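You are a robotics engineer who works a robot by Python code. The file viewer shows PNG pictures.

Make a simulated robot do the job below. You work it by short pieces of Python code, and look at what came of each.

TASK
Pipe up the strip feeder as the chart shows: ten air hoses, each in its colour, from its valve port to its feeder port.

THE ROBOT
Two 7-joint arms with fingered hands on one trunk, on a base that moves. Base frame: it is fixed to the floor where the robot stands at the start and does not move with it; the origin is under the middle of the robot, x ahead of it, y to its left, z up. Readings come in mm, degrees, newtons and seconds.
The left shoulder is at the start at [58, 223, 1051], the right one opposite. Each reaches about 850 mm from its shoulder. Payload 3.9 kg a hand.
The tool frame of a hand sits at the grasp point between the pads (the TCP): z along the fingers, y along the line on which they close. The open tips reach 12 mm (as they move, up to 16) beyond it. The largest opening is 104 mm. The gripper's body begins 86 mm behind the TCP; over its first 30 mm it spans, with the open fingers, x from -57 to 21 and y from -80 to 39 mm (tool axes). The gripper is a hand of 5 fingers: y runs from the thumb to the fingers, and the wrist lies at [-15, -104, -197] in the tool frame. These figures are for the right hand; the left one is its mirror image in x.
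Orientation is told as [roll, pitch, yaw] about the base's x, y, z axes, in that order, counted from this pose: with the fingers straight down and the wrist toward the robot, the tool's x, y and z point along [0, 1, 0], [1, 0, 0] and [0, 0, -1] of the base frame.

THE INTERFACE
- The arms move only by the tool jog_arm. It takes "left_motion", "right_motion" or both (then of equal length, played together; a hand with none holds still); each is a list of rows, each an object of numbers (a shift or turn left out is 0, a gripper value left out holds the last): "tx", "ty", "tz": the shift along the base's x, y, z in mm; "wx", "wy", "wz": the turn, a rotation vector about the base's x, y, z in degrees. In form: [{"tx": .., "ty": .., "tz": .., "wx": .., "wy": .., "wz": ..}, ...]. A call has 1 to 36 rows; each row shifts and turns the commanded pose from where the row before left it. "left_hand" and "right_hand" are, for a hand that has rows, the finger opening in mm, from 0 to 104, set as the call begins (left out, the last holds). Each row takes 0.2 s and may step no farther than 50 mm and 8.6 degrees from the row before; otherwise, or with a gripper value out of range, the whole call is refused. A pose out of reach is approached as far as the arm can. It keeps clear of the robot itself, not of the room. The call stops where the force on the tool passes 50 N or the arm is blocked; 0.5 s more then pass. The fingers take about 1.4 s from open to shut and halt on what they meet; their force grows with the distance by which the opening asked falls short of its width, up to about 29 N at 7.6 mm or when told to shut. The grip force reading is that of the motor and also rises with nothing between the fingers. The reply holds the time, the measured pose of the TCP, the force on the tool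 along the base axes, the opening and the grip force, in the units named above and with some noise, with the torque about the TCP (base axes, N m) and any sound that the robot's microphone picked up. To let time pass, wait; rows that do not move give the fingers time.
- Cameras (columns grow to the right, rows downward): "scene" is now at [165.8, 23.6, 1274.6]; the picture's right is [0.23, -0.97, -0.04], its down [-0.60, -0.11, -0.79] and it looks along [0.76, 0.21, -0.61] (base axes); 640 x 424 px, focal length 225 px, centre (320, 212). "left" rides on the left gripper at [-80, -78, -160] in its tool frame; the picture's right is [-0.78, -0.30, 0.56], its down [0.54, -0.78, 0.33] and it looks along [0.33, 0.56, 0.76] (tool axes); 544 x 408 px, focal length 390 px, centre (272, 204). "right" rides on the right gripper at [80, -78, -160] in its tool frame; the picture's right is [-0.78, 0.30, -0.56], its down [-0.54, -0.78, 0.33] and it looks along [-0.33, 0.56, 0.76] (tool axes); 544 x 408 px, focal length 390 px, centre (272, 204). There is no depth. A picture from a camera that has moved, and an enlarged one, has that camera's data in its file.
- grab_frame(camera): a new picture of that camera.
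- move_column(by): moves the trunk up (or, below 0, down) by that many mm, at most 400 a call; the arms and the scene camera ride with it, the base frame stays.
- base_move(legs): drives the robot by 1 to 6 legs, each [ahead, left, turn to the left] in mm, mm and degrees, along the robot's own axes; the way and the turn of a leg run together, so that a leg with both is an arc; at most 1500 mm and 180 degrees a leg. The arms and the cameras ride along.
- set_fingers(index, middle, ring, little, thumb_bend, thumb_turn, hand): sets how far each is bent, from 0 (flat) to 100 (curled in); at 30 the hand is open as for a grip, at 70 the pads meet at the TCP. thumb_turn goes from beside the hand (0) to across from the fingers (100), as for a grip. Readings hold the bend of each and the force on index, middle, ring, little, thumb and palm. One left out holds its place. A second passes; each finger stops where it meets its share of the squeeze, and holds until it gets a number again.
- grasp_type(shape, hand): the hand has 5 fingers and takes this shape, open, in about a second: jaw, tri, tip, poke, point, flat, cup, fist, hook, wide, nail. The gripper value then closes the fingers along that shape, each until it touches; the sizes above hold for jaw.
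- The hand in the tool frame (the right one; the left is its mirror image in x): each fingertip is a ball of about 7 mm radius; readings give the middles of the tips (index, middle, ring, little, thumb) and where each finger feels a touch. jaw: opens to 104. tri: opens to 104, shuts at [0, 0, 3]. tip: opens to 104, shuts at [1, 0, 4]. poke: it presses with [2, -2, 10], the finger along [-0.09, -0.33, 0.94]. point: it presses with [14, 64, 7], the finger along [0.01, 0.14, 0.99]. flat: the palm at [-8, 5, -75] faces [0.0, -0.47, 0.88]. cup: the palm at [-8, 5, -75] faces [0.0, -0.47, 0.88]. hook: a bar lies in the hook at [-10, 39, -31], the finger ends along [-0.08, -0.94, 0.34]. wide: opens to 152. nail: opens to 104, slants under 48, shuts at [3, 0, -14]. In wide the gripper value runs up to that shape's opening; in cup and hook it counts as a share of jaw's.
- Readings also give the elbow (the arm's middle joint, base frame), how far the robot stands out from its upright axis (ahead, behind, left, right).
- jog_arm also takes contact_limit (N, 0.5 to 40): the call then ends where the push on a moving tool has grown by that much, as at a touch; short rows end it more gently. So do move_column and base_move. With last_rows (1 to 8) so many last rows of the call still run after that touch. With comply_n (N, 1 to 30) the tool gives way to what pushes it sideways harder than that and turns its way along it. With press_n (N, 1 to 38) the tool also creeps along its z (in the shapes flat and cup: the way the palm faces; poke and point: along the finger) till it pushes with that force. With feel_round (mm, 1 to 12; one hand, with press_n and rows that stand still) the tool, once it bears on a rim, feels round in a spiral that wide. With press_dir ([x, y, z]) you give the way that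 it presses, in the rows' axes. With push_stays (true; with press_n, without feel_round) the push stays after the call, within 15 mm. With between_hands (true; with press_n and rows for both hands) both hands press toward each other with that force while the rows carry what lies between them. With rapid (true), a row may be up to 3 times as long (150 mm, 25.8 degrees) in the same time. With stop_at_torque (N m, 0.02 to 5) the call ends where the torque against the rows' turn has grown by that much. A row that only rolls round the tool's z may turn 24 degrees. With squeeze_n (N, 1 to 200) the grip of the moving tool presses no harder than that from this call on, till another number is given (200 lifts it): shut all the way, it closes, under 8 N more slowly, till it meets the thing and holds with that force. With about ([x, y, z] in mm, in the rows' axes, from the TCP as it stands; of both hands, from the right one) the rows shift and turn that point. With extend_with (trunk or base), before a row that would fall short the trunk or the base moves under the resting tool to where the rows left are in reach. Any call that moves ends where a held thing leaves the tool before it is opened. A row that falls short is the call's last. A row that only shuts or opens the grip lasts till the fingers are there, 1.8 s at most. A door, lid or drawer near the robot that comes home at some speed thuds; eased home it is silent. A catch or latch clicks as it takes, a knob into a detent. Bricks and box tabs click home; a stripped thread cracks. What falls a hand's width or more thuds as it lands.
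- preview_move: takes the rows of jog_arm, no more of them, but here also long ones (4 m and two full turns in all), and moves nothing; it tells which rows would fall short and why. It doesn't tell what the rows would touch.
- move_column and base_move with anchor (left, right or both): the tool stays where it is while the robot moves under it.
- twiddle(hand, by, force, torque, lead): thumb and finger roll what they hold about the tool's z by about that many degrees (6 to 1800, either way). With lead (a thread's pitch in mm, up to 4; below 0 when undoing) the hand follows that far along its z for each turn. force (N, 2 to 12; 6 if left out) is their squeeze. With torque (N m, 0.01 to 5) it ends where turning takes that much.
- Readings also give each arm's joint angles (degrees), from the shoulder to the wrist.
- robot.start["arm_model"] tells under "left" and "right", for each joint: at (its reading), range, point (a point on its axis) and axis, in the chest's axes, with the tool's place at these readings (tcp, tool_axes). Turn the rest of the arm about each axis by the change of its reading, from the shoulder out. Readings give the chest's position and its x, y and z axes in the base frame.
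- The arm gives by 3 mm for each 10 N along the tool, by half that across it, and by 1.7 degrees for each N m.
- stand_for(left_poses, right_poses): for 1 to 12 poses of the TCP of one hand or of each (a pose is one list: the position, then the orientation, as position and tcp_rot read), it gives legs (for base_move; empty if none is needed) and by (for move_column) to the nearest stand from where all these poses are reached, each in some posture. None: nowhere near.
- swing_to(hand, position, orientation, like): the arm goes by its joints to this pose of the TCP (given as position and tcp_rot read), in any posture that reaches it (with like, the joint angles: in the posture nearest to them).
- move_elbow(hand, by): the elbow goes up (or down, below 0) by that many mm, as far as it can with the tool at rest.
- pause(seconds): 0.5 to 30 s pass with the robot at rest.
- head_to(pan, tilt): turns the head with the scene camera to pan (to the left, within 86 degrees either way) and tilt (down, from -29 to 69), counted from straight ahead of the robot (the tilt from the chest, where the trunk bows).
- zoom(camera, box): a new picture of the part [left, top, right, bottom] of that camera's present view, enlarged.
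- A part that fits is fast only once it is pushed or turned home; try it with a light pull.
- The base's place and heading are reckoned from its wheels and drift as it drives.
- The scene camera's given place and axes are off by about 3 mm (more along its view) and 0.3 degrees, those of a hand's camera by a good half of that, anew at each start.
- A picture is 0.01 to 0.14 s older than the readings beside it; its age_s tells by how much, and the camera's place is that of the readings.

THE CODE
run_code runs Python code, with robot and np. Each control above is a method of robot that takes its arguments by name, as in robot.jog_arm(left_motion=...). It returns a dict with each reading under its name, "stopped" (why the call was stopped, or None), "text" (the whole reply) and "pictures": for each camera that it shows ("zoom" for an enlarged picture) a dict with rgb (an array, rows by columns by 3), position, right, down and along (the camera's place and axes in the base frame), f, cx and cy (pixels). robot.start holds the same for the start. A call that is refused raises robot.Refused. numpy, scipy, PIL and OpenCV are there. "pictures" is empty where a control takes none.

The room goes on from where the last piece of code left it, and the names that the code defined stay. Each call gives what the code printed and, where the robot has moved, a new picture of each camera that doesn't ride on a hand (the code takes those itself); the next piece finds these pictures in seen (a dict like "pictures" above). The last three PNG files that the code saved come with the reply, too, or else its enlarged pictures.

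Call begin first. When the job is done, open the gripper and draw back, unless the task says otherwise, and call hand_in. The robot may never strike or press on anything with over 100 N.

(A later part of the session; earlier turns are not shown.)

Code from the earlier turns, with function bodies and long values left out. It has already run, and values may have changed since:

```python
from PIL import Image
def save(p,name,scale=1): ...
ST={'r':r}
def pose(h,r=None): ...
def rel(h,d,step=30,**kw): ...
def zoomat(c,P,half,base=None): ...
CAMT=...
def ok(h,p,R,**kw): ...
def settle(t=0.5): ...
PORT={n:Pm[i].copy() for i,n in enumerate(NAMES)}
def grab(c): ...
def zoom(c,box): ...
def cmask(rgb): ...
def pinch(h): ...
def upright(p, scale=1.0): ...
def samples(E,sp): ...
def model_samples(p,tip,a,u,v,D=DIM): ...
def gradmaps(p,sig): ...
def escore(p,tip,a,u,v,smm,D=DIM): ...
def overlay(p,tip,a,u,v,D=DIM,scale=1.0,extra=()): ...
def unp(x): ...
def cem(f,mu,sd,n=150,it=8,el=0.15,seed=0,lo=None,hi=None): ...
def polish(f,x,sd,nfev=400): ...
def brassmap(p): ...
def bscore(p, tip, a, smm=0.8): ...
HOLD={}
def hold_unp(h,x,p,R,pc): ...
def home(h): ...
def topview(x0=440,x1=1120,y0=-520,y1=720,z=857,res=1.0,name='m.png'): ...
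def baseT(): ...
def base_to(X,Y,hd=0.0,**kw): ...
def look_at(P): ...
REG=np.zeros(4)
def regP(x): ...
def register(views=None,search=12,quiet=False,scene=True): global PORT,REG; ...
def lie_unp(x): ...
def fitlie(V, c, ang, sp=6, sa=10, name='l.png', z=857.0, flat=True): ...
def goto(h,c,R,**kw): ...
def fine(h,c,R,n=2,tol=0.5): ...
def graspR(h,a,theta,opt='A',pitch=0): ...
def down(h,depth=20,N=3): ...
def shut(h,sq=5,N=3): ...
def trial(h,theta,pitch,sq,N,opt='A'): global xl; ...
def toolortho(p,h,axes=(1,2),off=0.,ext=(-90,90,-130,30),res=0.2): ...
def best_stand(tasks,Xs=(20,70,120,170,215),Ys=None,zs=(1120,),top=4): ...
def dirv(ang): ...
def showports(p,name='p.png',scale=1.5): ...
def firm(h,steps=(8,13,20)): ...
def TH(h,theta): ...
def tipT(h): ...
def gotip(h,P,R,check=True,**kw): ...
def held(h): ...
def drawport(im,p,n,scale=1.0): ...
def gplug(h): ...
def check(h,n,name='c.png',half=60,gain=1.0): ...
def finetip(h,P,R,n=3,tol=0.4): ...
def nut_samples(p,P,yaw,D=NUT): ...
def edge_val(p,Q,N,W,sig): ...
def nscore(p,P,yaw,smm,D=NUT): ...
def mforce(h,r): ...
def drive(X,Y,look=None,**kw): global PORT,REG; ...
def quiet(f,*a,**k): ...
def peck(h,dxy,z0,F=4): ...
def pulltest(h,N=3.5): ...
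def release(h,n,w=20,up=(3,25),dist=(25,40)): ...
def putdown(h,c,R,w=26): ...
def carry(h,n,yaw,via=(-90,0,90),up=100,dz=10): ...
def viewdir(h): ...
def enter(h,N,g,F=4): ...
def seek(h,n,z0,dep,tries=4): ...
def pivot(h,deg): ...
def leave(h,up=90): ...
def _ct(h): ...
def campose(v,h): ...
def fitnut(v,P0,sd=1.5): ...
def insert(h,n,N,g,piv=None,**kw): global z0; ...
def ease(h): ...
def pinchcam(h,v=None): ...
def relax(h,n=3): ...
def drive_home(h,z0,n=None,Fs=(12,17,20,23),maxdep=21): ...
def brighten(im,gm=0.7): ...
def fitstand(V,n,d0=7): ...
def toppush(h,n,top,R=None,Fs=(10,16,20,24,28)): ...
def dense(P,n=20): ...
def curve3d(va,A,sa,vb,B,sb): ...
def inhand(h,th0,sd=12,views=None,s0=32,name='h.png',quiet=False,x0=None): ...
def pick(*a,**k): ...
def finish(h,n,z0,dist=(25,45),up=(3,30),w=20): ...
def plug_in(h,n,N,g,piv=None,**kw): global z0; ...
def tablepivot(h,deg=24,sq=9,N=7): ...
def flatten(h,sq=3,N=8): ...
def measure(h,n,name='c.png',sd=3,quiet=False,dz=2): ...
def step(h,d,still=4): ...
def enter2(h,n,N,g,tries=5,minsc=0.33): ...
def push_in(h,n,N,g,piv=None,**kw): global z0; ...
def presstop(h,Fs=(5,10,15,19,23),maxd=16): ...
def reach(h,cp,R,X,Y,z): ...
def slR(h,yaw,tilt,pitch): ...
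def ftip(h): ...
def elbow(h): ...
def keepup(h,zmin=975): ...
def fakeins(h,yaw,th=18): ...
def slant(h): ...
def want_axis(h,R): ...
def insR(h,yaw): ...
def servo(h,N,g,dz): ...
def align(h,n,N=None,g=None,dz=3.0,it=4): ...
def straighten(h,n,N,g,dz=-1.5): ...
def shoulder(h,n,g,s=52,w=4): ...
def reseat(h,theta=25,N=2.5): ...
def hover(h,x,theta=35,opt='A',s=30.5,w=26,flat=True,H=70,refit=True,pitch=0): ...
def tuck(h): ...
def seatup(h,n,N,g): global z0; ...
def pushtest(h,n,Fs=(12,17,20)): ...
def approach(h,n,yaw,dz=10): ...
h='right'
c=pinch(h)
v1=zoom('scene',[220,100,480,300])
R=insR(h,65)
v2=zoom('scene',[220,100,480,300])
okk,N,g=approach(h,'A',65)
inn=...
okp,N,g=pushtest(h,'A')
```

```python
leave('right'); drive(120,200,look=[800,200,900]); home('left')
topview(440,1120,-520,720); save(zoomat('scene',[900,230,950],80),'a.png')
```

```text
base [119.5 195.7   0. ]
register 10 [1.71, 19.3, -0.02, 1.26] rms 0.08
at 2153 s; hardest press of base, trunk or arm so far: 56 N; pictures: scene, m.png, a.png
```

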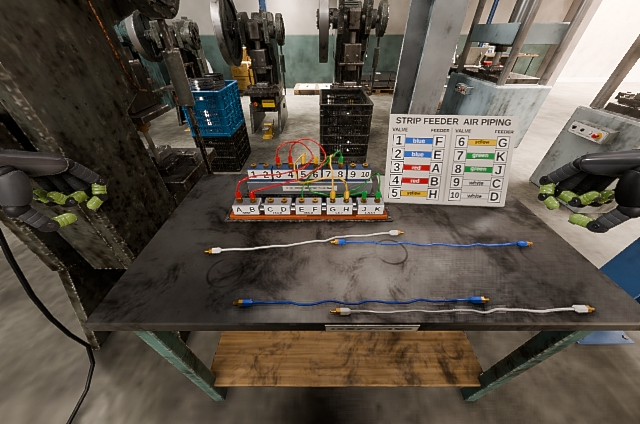

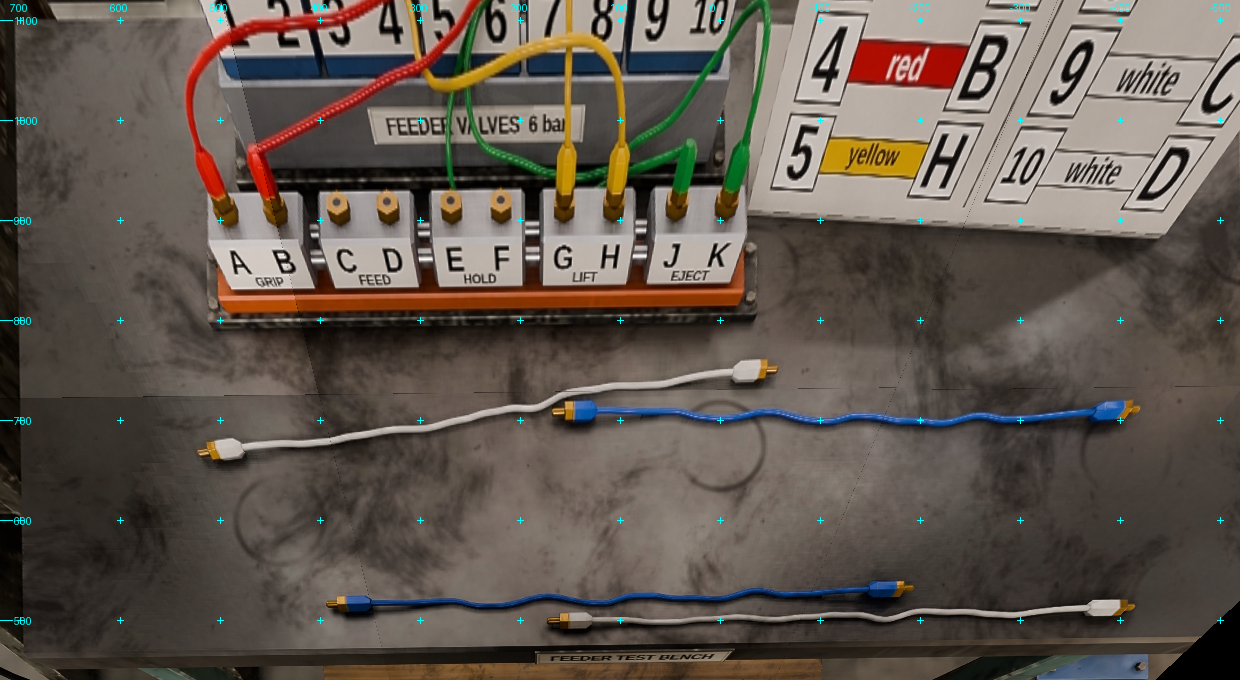

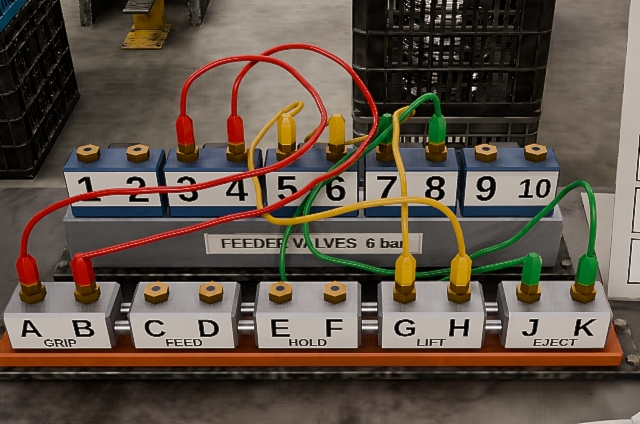

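```python
for yaw in (95,103): best_stand([('right',PORT['9']+[0,0,31],fakeins('right',yaw))],Xs=(205,),Ys=range(-100,301,50),top=2)
tuck('left'); reg0=REG.copy()
drive(100,480,look=[760,400,880]); d=(REG-reg0)[:2]; print(d)
h='right'
okp=pick(h,np.array([671,500])+d,97,theta=24,s=33,sp=8); print(okp,elbow(h))
```

```text
(41, 205, 200, 1120, [41], [[73, 21, -46, 56, 89, -36, -116]])
(40, 205, 150, 1120, [40], [[76, 18, -55, 55, 88, -30, -109]])
(32, 205, 150, 1120, [32], [[73, 12, -37, 47, 90, -44, -129]])
(32, 205, 200, 1120, [32], [[72, 15, -31, 47, 90, -50, -133]])
base [100.6 473.2   0.4]
register 11 [1.14, 15.93, 0.01, 1.32] rms 0.07
[-0.6 -3.4]
lying [669.  495.7  98.6 857.    0.1  -0.7] score 0.50
lying [667.  496.8  98.6 856.9   0.2   0.5] score 0.59
w 25.4 F 0.0 ff [0.0, 0.0, 0.0, 0.0, 4.0, 0.1] tcp [669.4 488.  844.8] f [-0.3 -0.4  4.4]
   idx [1.6, 19.8, -14.4] at [689.6 486.7 858.7]
   thb [1.2, -20.0, -15.5] at [650.4 479.9 859.4] touch [-1.3, -23.4, -6.7] d [-3.5  0.8 -9.1]
w 8.4 F 9.1 ff [7.6, 0.0, 0.0, 0.1, 7.4, 0.0] tcp [669.6 488.2 864.8] f [ 0.6 -0.4 -0.5]
   idx [3.5, 10.9, -12.9] at [680.6 487.8 878. ] touch [2.5, 6.0, -12.5] d [-4.7 -1.5 -0.8]
   thb [2.8, -14.1, -14.7] at [656.1 482.7 879.3] touch [3.3, -9.1, -11.9] d [ 4.7  2.3 -2.3]
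inhand right th,ph,s,n,y,roll [21.  -0.8 31.5  4.4 -1.5 27.8] score 0.59
True [ 440.1  113.6 1091. ]
at 2178 s; hardest press of base, trunk or arm so far: 56 N; pictures: scene, pk.png
```

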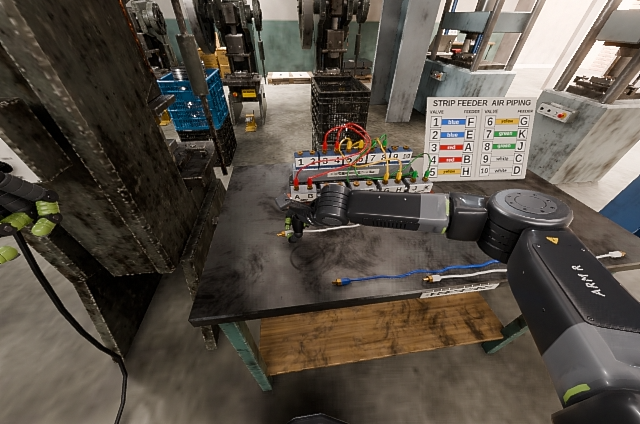

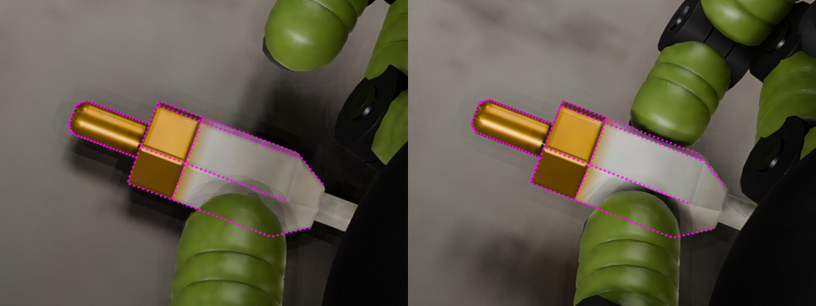

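```python
THMIN=17.
c=pinch(h); R=pose(h)[1]
goto(h,c+[0,-25,130],R,step=10); keepup(h,1050)
goto(h,[660,370,1150],insR(h,50),step=12,astep=4); print(held(h),elbow(h))
drive(208,185,look=[900,80,950]); print(held(h),pinch(h),elbow(h))
goto(h,[860,90,1180],insR(h,95),step=10,astep=4); settle(1)
inhand(h,HOLD[h]['x'][0],x0=HOLD[h]['x'],s0=31,sd=10,name=None)
upright(grab(h)).save('a.png'); save(zoomat('scene',[880,60,1020],130),'b.png')
```

```text
True [ 375.9  110.8 1291.7]
base [201.8 190.9  -0.3]
register 7 [-1.48, 22.84, -0.0, 1.41] rms 0.05
True [ 757.4   86.  1149.1] [ 475.3 -167.3 1295.3]
inhand right th,ph,s,n,y,roll [  7.7   6.4  31.5   5.4  -2.5 -28.9] score 0.51
at 2195 s; hardest press of base, trunk or arm so far: 56 N; pictures: scene, a.png, b.png
```

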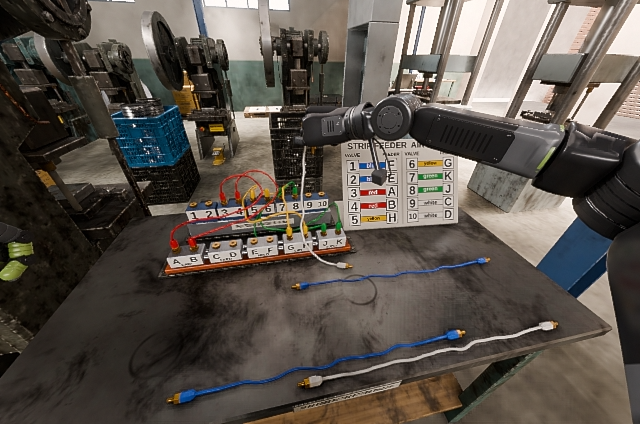

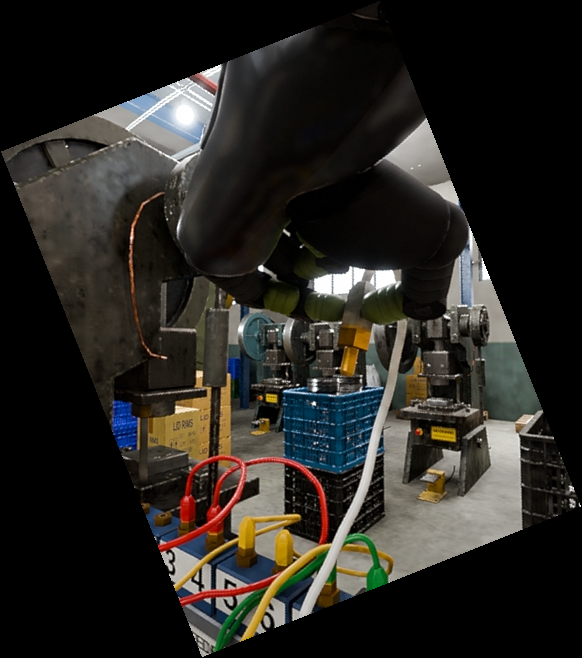

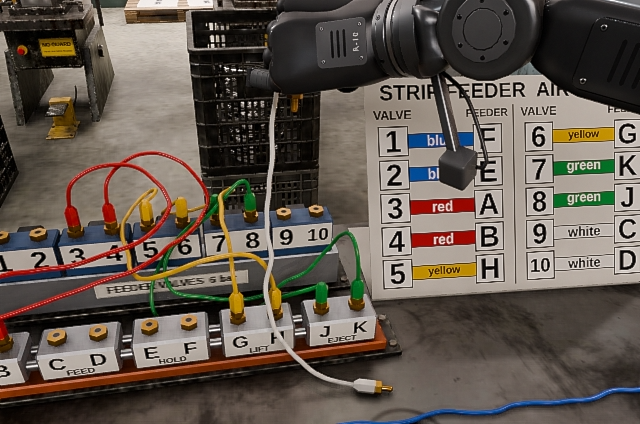

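```python
R=insR(h,102); gotip(h,PORT['9']+[-10,-15,110],R,step=10); gotip(h,PORT['9']+[-5,-15,55],R,step=8,contact_limit=4); settle(1); print(elbow(h),ST['r']['right_force'])
inhand(h,HOLD[h]['x'][0],x0=HOLD[h]['x'],s0=31,sd=8,name=None); print((pose(h)[0]+pose(h)[1]@CAMT[h]['p'])-PORT['K'])
upright(grab(h)).save('a.png'); save(zoomat('scene',[880,60,980],110),'b.png')
```

```text
[ 537.6 -164.2 1106.2] [-0.9, 0.6, -0.3]
inhand right th,ph,s,n,y,roll [  8.4   3.5  31.1   5.8  -2.  -28.1] score 0.56
[-13.9 -54.2 116.4]
at 2202 s; hardest press of base, trunk or arm so far: 56 N; pictures: scene, a.png, b.png
```

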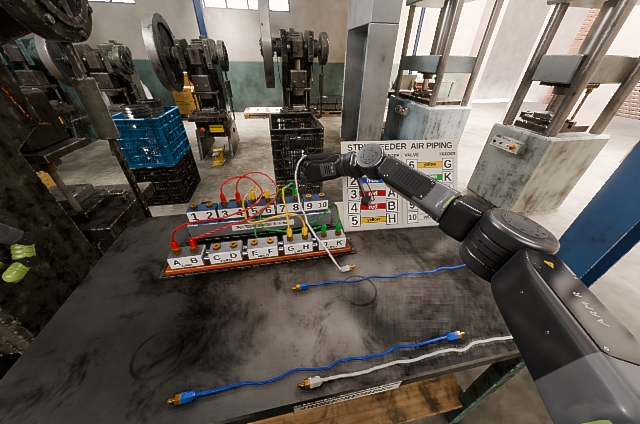

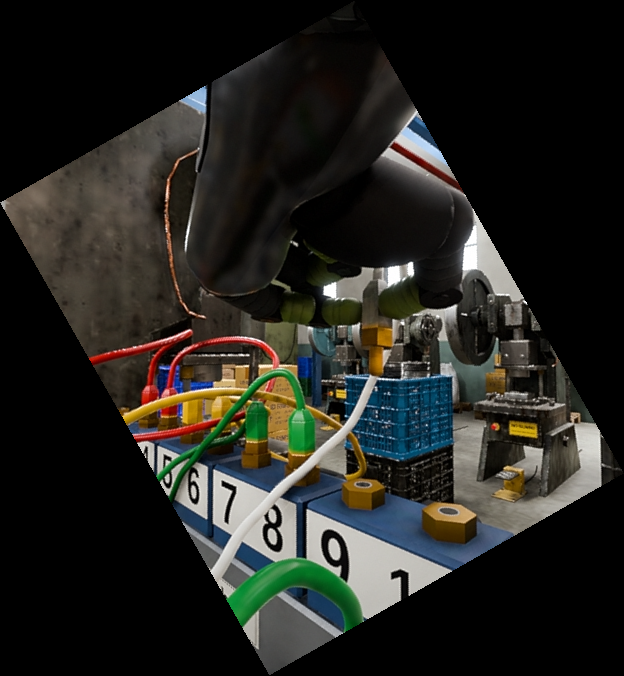

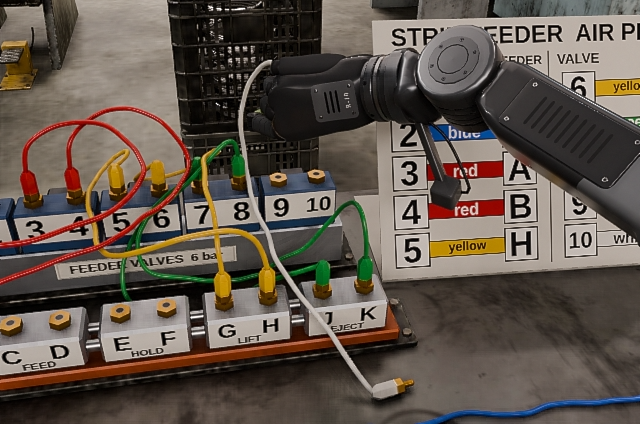

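```python
R=insR(h,102); gotip(h,PORT['9']+[0,-12,20],R,step=6,contact_limit=4)
okk,N,g=approach(h,'9',102); print(okk); upright(grab(h)).save('a.png')
```

```text
F [-0.1, 0.0, -0.9] cam [831. -19. 985.]
hold [  6.9  -0.1  30.2   6.5  -1.4 -27.9] 0.50 | nut [ 1.1 -1.3 -0.6] 0.41 | tip [ 1.5  2.1 11. ] ax [-8.8 -5.4]
hold [  6.1   0.9  30.4   6.3  -1.5 -27.8] 0.25 | nut [ 1.7 -2.2 -0.4] 0.42 | tip [0.4 0.8 3.6] ax [-11.1  -1.6]
True
at 2208 s; hardest press of base, trunk or arm so far: 56 N; pictures: scene, c.png, a.png
```

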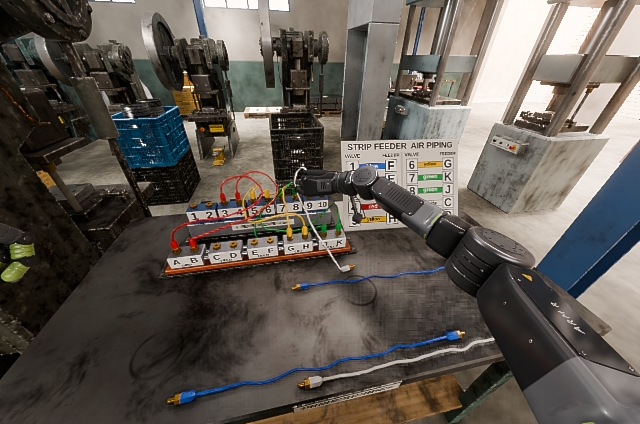

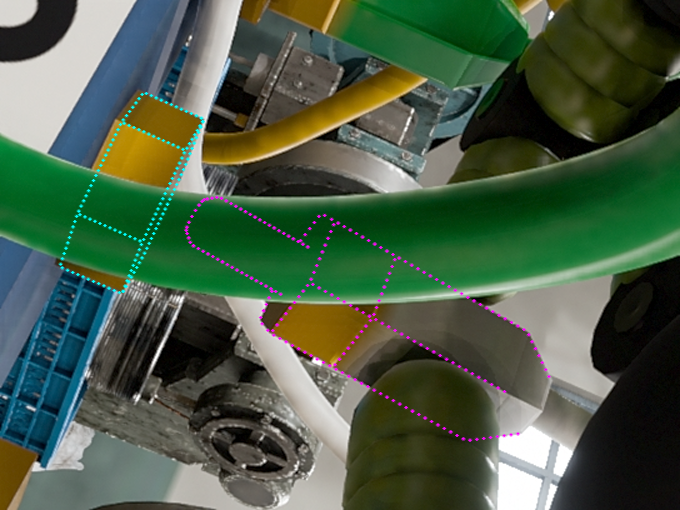

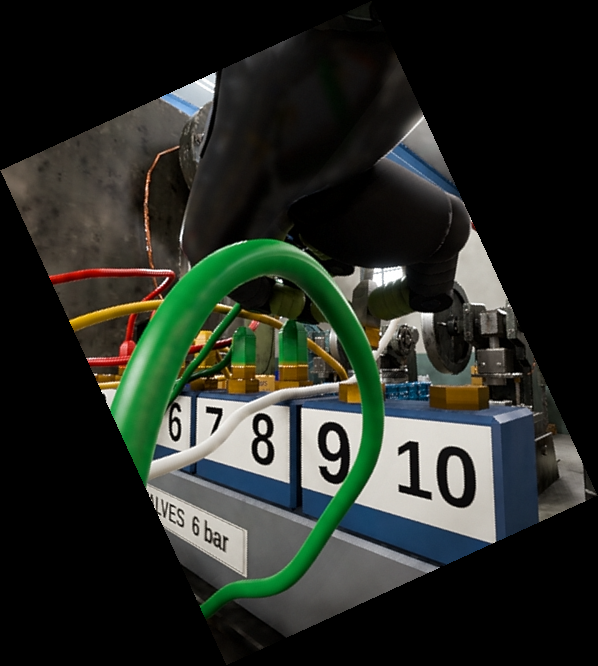

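```python
THMIN=14.
step(h,[0,0,7]); R=insR(h,109); print(ok(h,PORT['9']+[0,0,10]-R@HOLD[h]['tip'],R))
gotip(h,PORT['9']+[0,0,10],R,step=5,astep=2,check=False,contact_limit=4); settle(1); print(ST['r']['right_force'],ST['r']['right_joint angles'])
N,g=measure(h,'9',sd=5)
if HOLD[h]['score']>0.42: okk,N,g=align(h,'9',N,g); print(okk)
upright(grab(h)).save('a.png')
```

```text
(True, 'every row is in reach')
[0.3, -1.3, 0.0] [83.4, 21.8, -65.7, 43.4, 134.6, -42.5, -151.1]
hold [  7.4   1.4  30.5   6.5  -1.4 -28. ] 0.53 | nut [ 1.1 -0.9 -0.1] 0.58 | tip [ 1.5  4.9 10.4] ax [-6.3 -1.6]
hold [  7.5   1.5  30.5   6.5  -1.4 -28.1] 0.53 | nut [ 0.6 -1.1 -1.3] 0.54 | tip [0.2 1.1 2.5] ax [-6.3 -1.5]
True
at 2214 s; hardest press of base, trunk or arm so far: 56 N; pictures: scene, c.png, a.png
```

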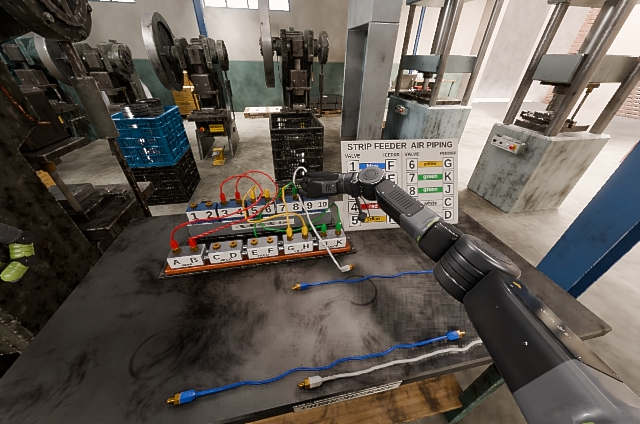

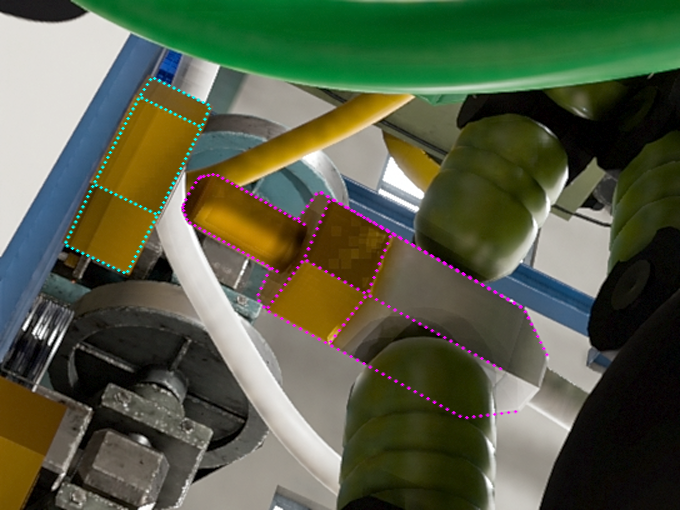

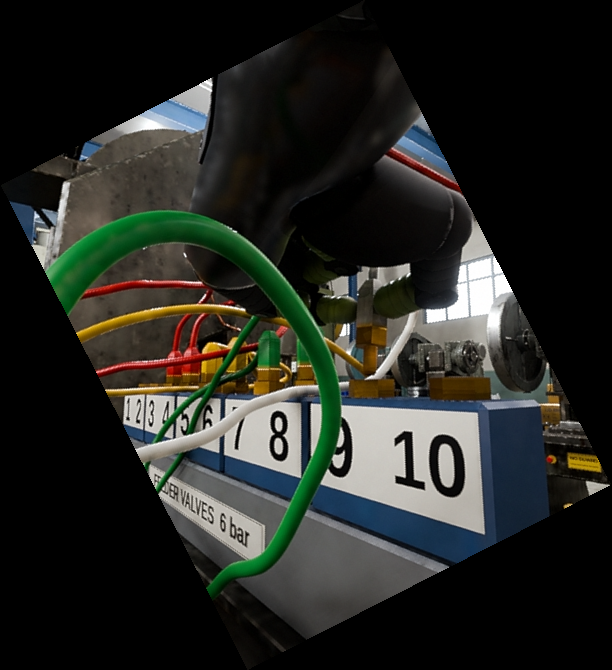

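```python
inn,N,g=enter2(h,'9',N,g,tries=3); print(inn)
if inn: N,g=seatup(h,'9',N,g)
```

```text
hold [  7.5   1.6  30.5   6.5  -1.4 -28.1] 0.52 | nut [ 1.  -1.4 -0.9] 0.52 | tip [ 0.5 -0.3  1.1] ax [-6.4 -1.3]
hold [  7.5   2.6  30.5   6.6  -0.7 -28.2] 0.45 | nut [ 0.2 -0.7 -0.4] 0.50 | tip [ 1.   1.2 -2.1] ax [-6.8 -0.5]
  try 0 depth 2.1 F [-0.2  0.4  1.9]
True
F [ 1.9 -0.5  2.8]
hold [ 13.1   1.9  30.8   6.5  -0.9 -25.2] 0.45 | nut [ 0.4 -0.9  0.2] 0.49 | tip [ 1.4  1.4 -2.9] ax [-1.2  0.7]
depth 6.0 [ 2.  -1.4  4.3]
hold [ 14.    1.7  30.7   6.5  -0.9 -24.9] 0.43 | nut [ 1.5 -1.  -1.1] 0.52 | tip [ 1.5  1.4 -6. ] ax [-0.1  0.8]
at 2221 s; hardest press of base, trunk or arm so far: 56 N; pictures: scene, c.png
```

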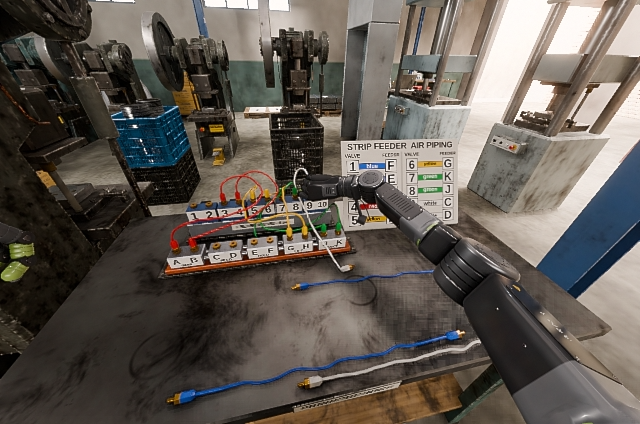

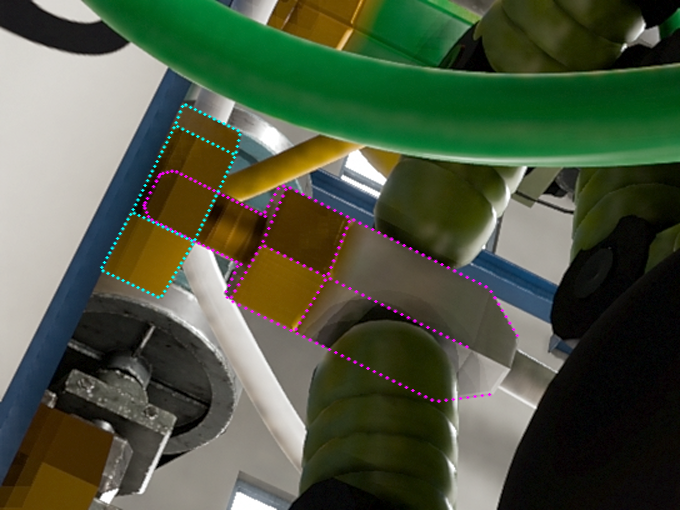

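```python
okp,N,g=pushtest(h,'9'); print(okp)
```

```text
push 12 depth 9.6 [ 1.8 -0.8 11.8] 26.4 27.6
SOUND heard snap
push 17 depth 15.1 [ 0.5 -1.2 13.1] 27.3 29.1
snap True
pull [-0.8 -0.3 -5.1] steps 6
hold [ 13.2   3.   30.4   6.7  -0.7 -27.4] 0.31 | nut [ 1.  -0.2 -0.8] 0.50 | tip [  1.9   2.  -11.5] ax [-1.3  1.7]
True
at 2235 s; hardest press of base, trunk or arm so far: 56 N; pictures: scene, c.png
```

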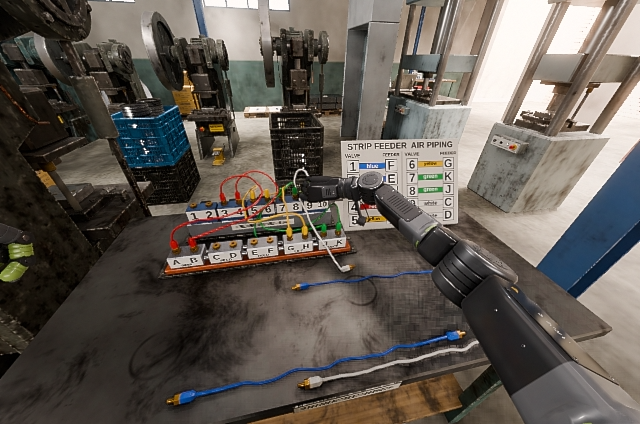

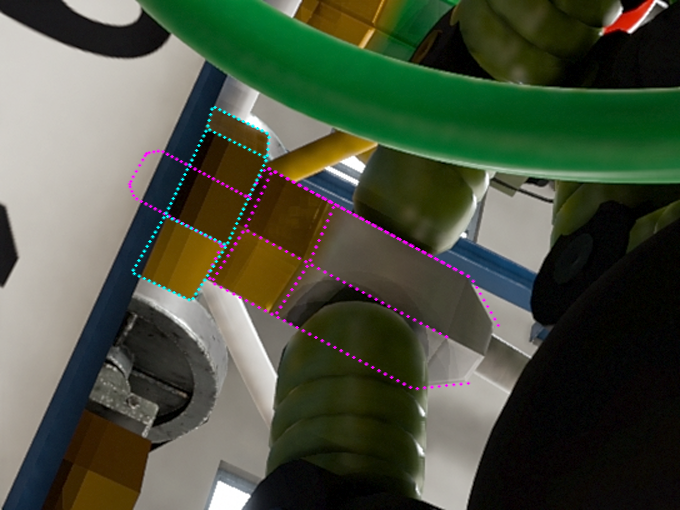

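```python
release(h,'9',w=20,dist=(22,0),up=(5,0)); r=rel(h,[-20,0,60],step=10,contact_limit=5); r=rel(h,[-50,10,40],step=12,contact_limit=5); settle()
upright(grab(h)).save('a.png')
leave('right'); look_at([800,50,880]); settle(); topview(640,1000,-200,300,res=0.6)
```

```text
at 2257 s; hardest press of base, trunk or arm so far: 56 N; pictures: scene, a.png, m.png
```

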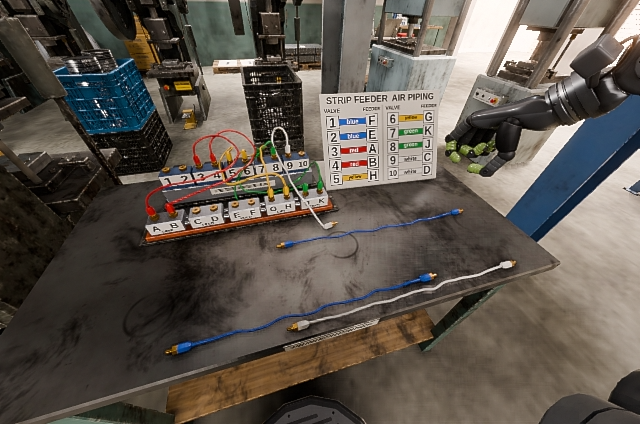

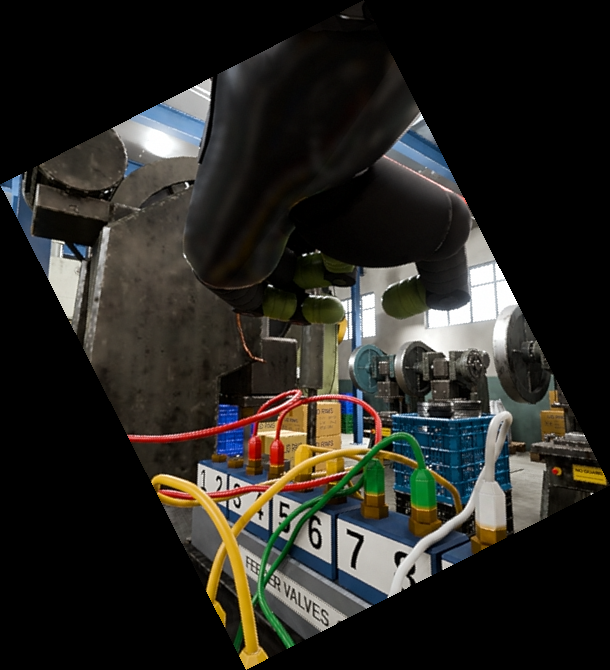

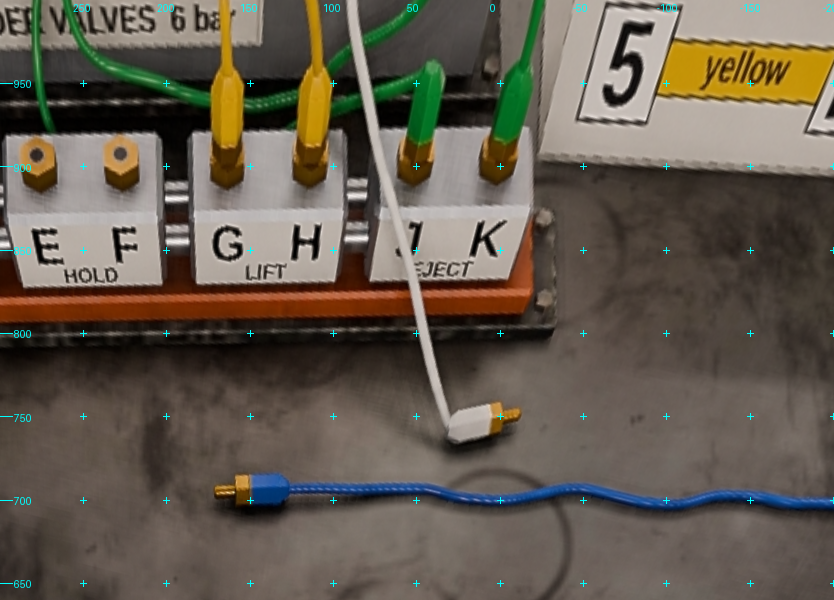

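```python
reg0=REG.copy(); home('left')
drive(130,-60,look=[780,80,880]); d=(REG-reg0)[:2]; print(d)
h='left'
okp=pick(h,np.array([747,10])+d,-78,theta=25,s=30,w=23,pitch=4); print(okp,elbow(h))
```

```text
base [134.4 -53.3  -0.1]
register 9 [0.58, 28.56, -0.01, 1.49] rms 0.12
[2.1 5.7]
lying [749.3  15.5 -78.  857.1  -0.    0. ] score 0.50
lying [749.   15.1 -78.1 857.1   0.1   1.1] score 0.57
w 23.5 F 0.0 ff [3.4, 0.0, 0.0, 0.0, 0.0, 0.1] tcp [745.6  19.8 845.7] f [0.1 0.3 3.6]
   idx [-1.4, 18.9, -13.8] at [764.   28.3 857.5] touch [3.0, 21.6, -7.8] d [ 1.9  1.9 -7.5]
   thb [-1.4, -20.2, -14.4] at [725.7  20.7 860.6]
w 6.6 F 8.6 ff [8.3, 0.0, 0.0, 0.1, 8.5, 0.0] tcp [744.8  19.9 867.5] f [-0.1 -0.1  0.3]
   idx [-3.9, 9.2, -13.1] at [754.3  23.8 880.3] touch [-5.4, 4.8, -9.5] d [-3.9 -3.7 -2.3]
   thb [-3.3, -14.1, -15.3] at [731.4  20.6 883.7] touch [-4.9, -8.6, -8.6] d [ 5.9 -3.1 -5.8]
inhand left th,ph,s,n,y,roll [167.9   1.4  31.1  -5.1  -0.5  27.3] score 0.57
True [ 440.2  329.1 1006.3]
at 2281 s; hardest press of base, trunk or arm so far: 56 N; pictures: scene, pk.png
```

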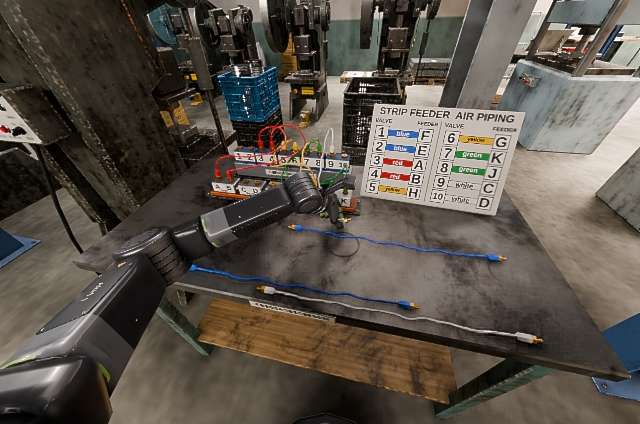

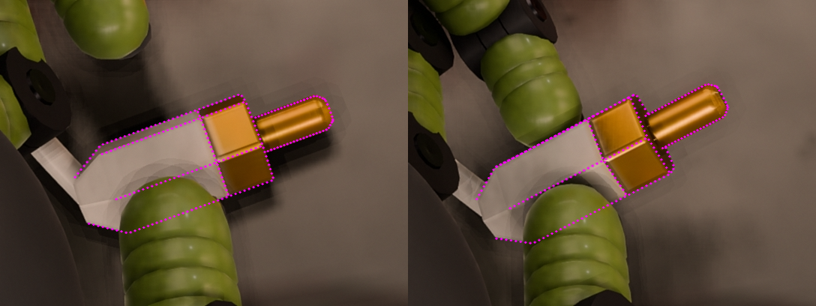

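```python
THMIN=16.
c=pinch(h); R=pose(h)[1]
goto(h,c+[-10,0,130],R,step=10); keepup(h,1030)
goto(h,[760,50,1300],insR(h,60),step=12,astep=4); print(held(h),elbow(h))
drive(160,200,look=[880,280,960]); print(held(h),pinch(h),elbow(h))
goto(h,[850,370,1240],insR(h,70),step=10,astep=4); settle(1); v1=zoom('scene',[200,60,480,290])
quiet(inhand,h,HOLD[h]['x'][0],x0=HOLD[h]['x'],s0=31,sd=8,name=None); print(HOLD[h]['x'],HOLD[h]['score'])
R=insR(h,70); gotip(h,PORT['C']+[-15,0,130],R,step=10); settle(1); v2=zoom('scene',[200,60,480,290])
Image.fromarray(np.hstack([v1['rgb'],v2['rgb']])).save('a.png'); upright(grab(h)).save('b.png')
```

```text
True [ 438.   303.7 1249.5]
base [161.2 195.5  -0.3]
register 9 [1.16, 22.9, 0.0, 1.5] rms 0.05
True [ 788.4  292.4 1297.5] [ 467.3  551.2 1247.9]
[170.6   0.3  31.1  -5.3  -0.9  27.3] 0.45351056640097337
at 2305 s; hardest press of base, trunk or arm so far: 56 N; pictures: scene, a.png, b.png
```

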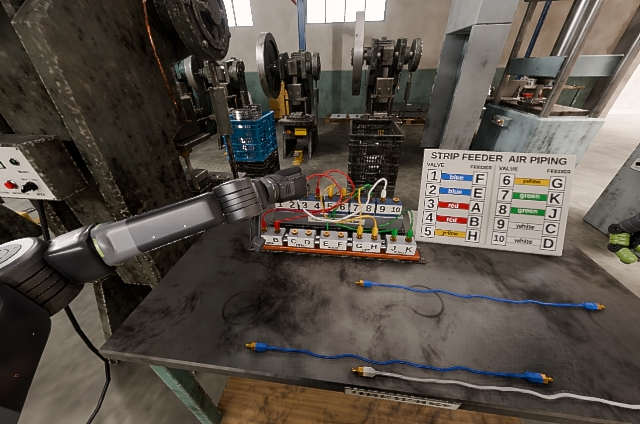

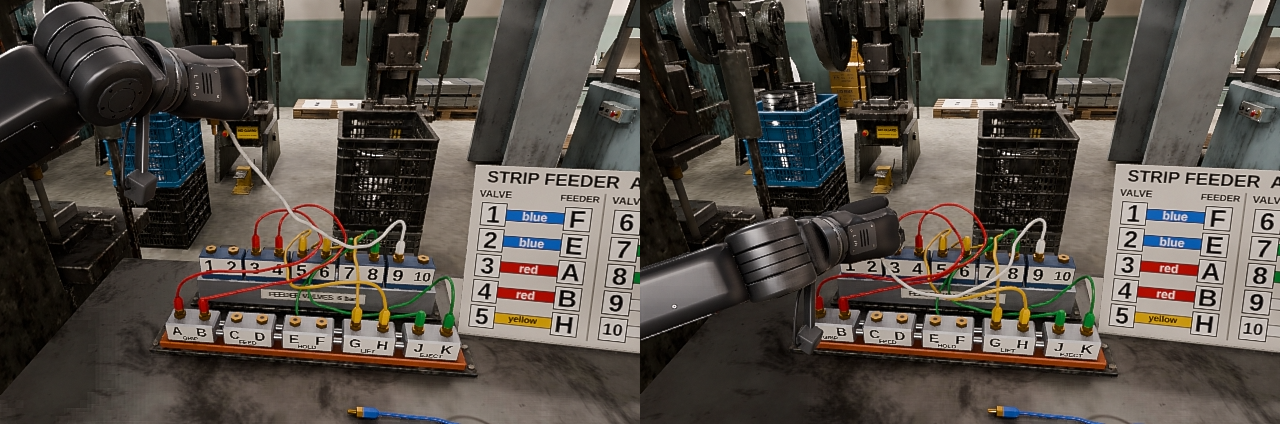

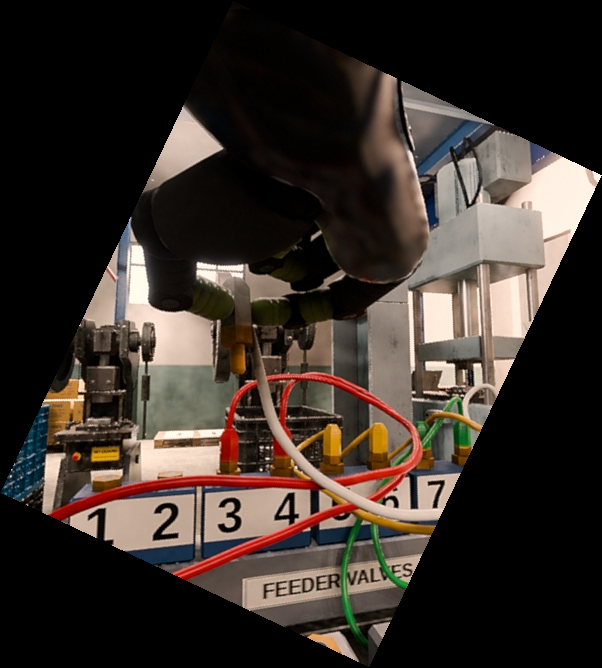

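```python
gotip(h,PORT['C']+[12,0,90],R,step=8,contact_limit=4); gotip(h,PORT['C']+[8,0,35],R,step=6,contact_limit=4); settle(1); print(ST['r']['left_force'])
save(zoomat('scene',[850,260,930],70),'a.png'); upright(grab(h)).save('b.png')
```

```text
[-0.1, -0.6, -0.4]
at 2311 s; hardest press of base, trunk or arm so far: 56 N; pictures: scene, a.png, b.png
```

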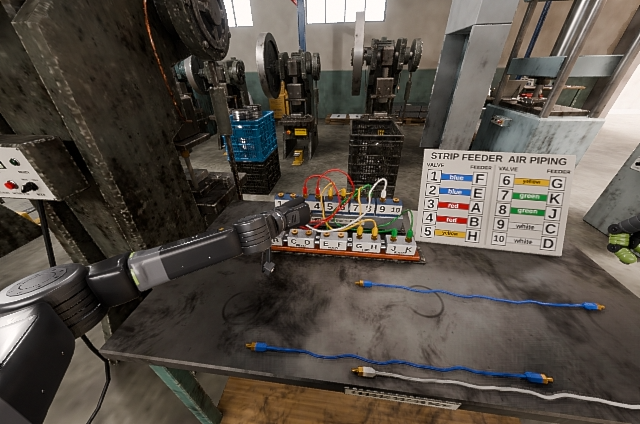

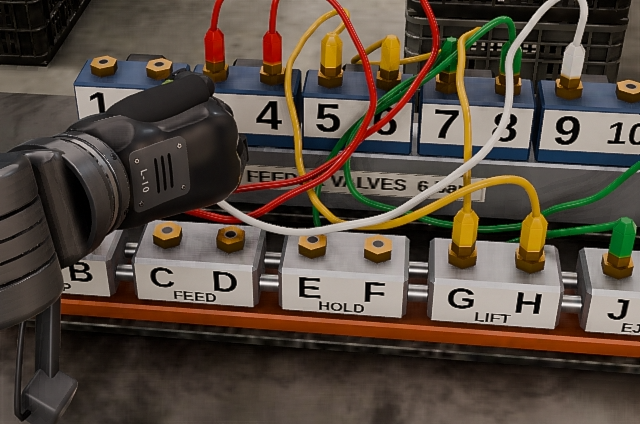

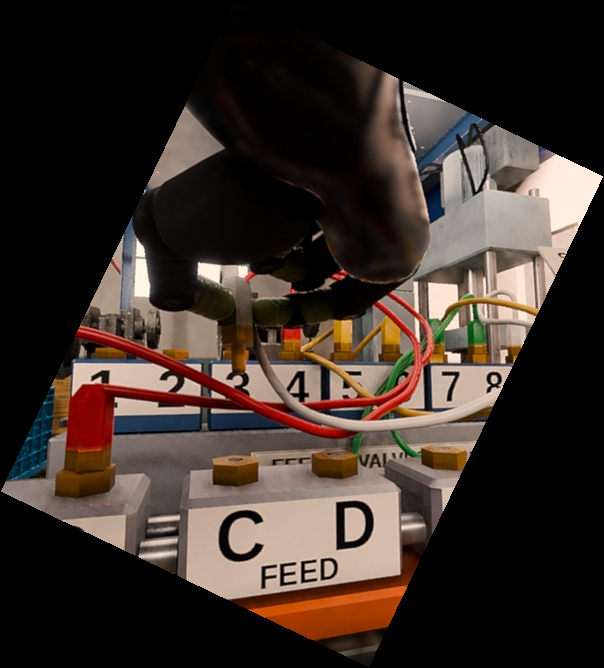

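```python
gotip(h,PORT['C']+[-45,0,42],R,step=6,contact_limit=4); settle(1); a=upright(grab(h)); v1=zoomat('scene',[850,330,930],70)
gotip(h,PORT['C']+[-45,0,8],R,step=6,contact_limit=4); settle(1); b=upright(grab(h)); v2=zoomat('scene',[850,330,930],70)
Image.fromarray(np.hstack([np.array(a.resize((600,650))),np.array(b.resize((600,650)))])).save('a.png'); Image.fromarray(np.hstack([v1['rgb'],v2['rgb']])).save('b.png')
```

```text
at 2317 s; hardest press of base, trunk or arm so far: 56 N; pictures: scene, a.png, b.png
```

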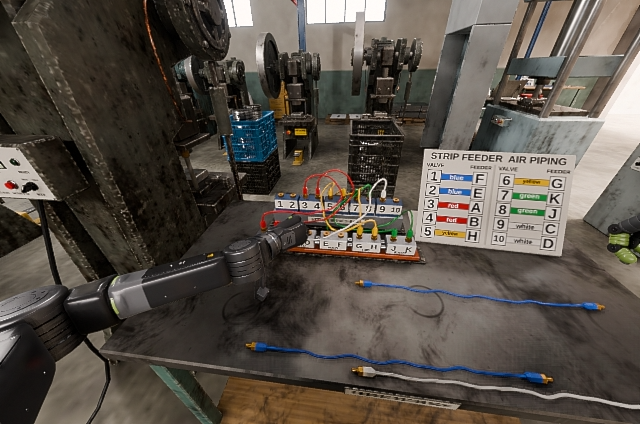

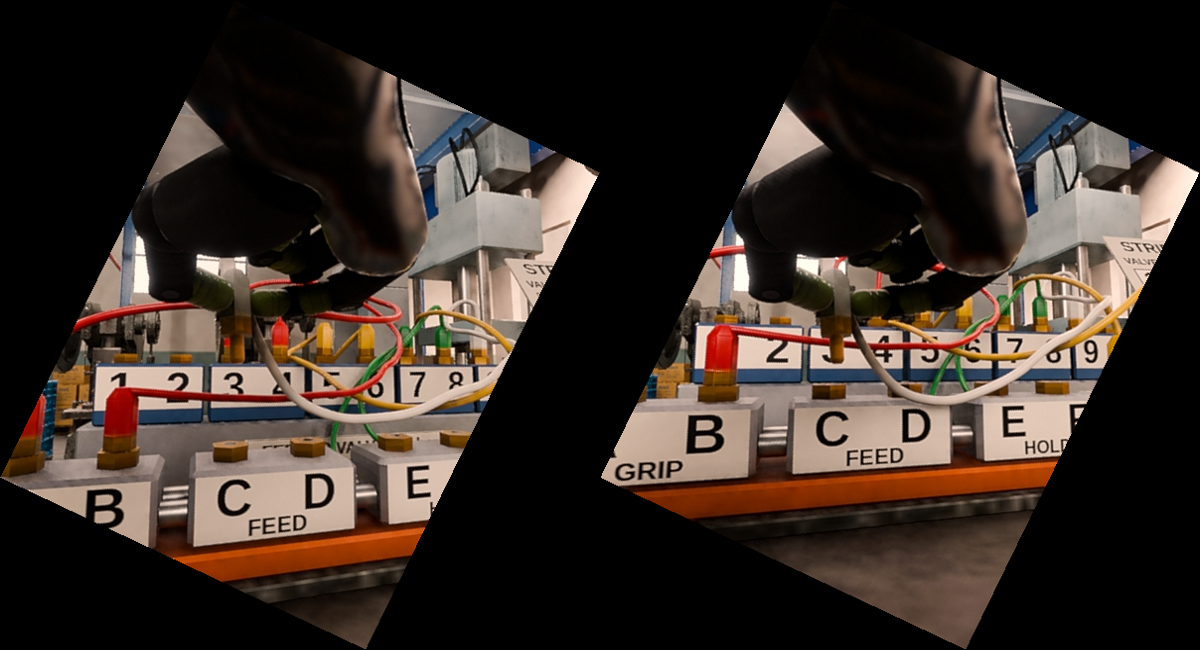

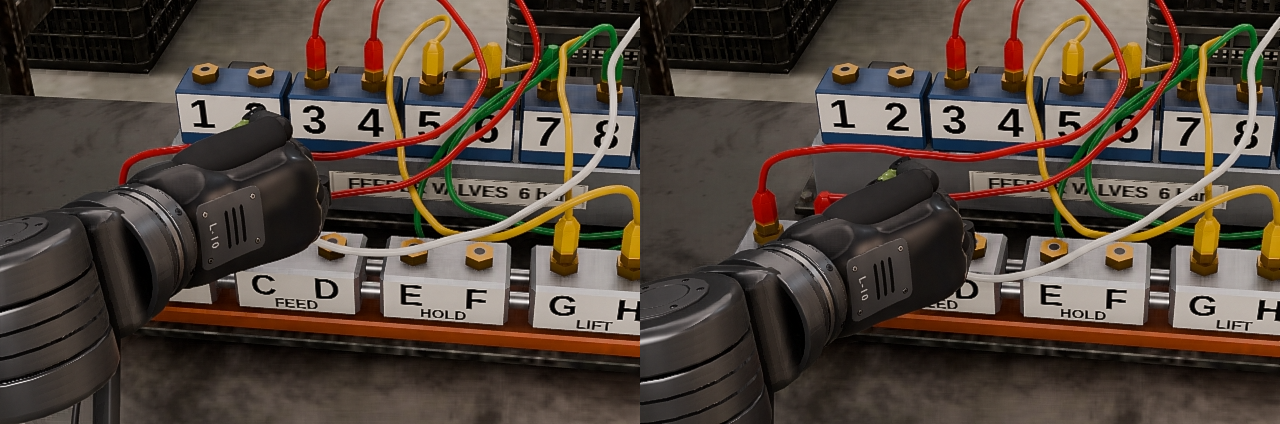

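```python
gotip(h,PORT['C']+[-42,0,32],R,step=6,contact_limit=4); gotip(h,PORT['C']+[14,0,30],R,step=6,contact_limit=4); gotip(h,PORT['C']+[12,0,10],R,step=5,contact_limit=4); settle(1); print(ST['r']['left_force'])
save(zoomat('scene',[850,280,930],70),'a.png'); upright(grab(h)).save('b.png')
```

```text
[0.4, 0.5, -0.2]
at 2324 s; hardest press of base, trunk or arm so far: 56 N; pictures: scene, a.png, b.png
```

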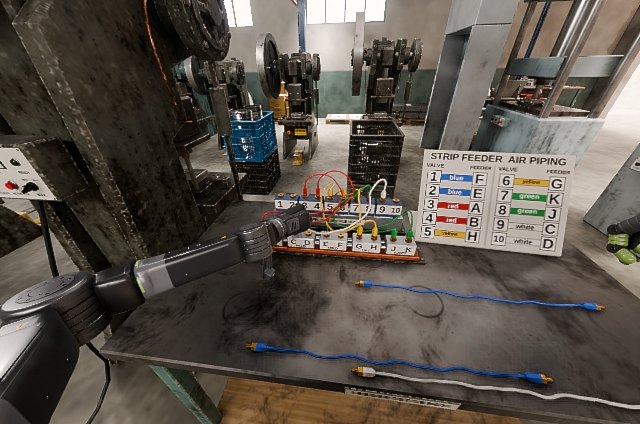

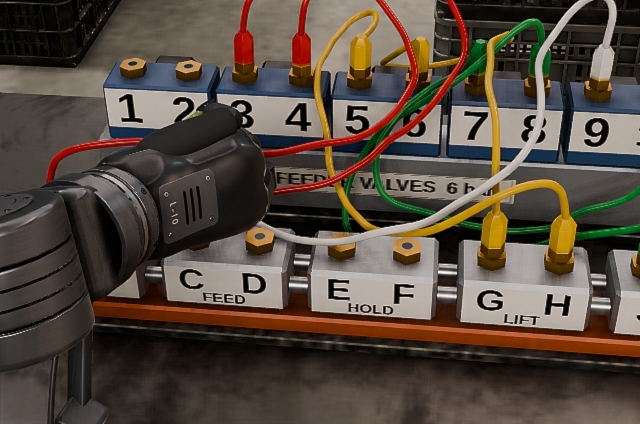

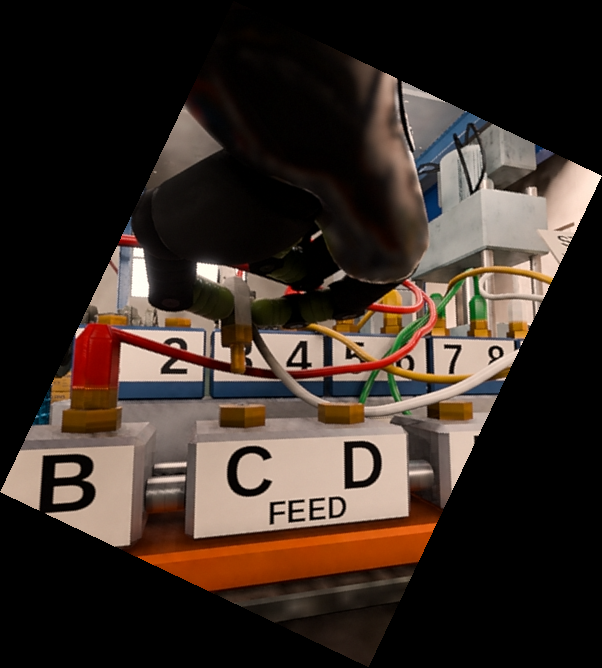

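```python
okk,N,g=approach(h,'C',70); print(okk)
inn=False
if okk: inn,N,g=enter2(h,'C',N,g,tries=3); print(inn)
if inn: N,g=seatup(h,'C',N,g)
```

```text
F [-0.2, 0.4, -0.2] cam [655. 377. 925.]
hold [170.9   0.9  31.   -5.6  -1.1  25.3] 0.49 | nut [ 0.6 -0.5 -0. ] 0.50 | tip [ 1.1 -1.9 11. ] ax [-6.2 -3.2]
hold [170.5   1.   31.1  -5.7  -1.   25.4] 0.51 | nut [-0.1 -1.4 -1.3] 0.52 | tip [0.5 0.3 4. ] ax [-5.9 -3.1]
hold [170.4   0.8  31.   -5.7  -0.8  26.9] 0.50 | nut [-0.1 -1.2 -2.1] 0.52 | tip [1.5 0.4 2.8] ax [-5.8 -2.8]
True
hold [171.2   0.4  31.   -6.   -0.8  26.4] 0.51 | nut [ 0.3 -0.3 -1.3] 0.53 | tip [1.9 0.4 0.8] ax [-6.6 -2.7]
hold [171.8   1.   29.6  -6.2  -0.8  28. ] 0.43 | nut [ 0.7 -0.3 -2.1] 0.52 | tip [ 1.5 -0.1 -2.2] ax [-7.1 -3.5]
  try 0 depth 2.2 F [-0.8 -0.   1.6]
True
F [1.5 1.1 2.2]
hold [166.7  -0.6  30.4  -5.8  -0.6  27. ] 0.43 | nut [ 0.3  0.  -1.5] 0.54 | tip [-0.7  0.1 -3.4] ax [-2.9 -0.1]
depth 6.5 [1.9 0.7 4.4]
hold [166.2  -0.9  30.3  -6.   -0.5  27.3] 0.41 | nut [ 0.2 -1.3 -0.9] 0.56 | tip [-0.   0.  -6.3] ax [-2.3  0.2]
at 2336 s; hardest press of base, trunk or arm so far: 56 N; pictures: scene, c.png
```

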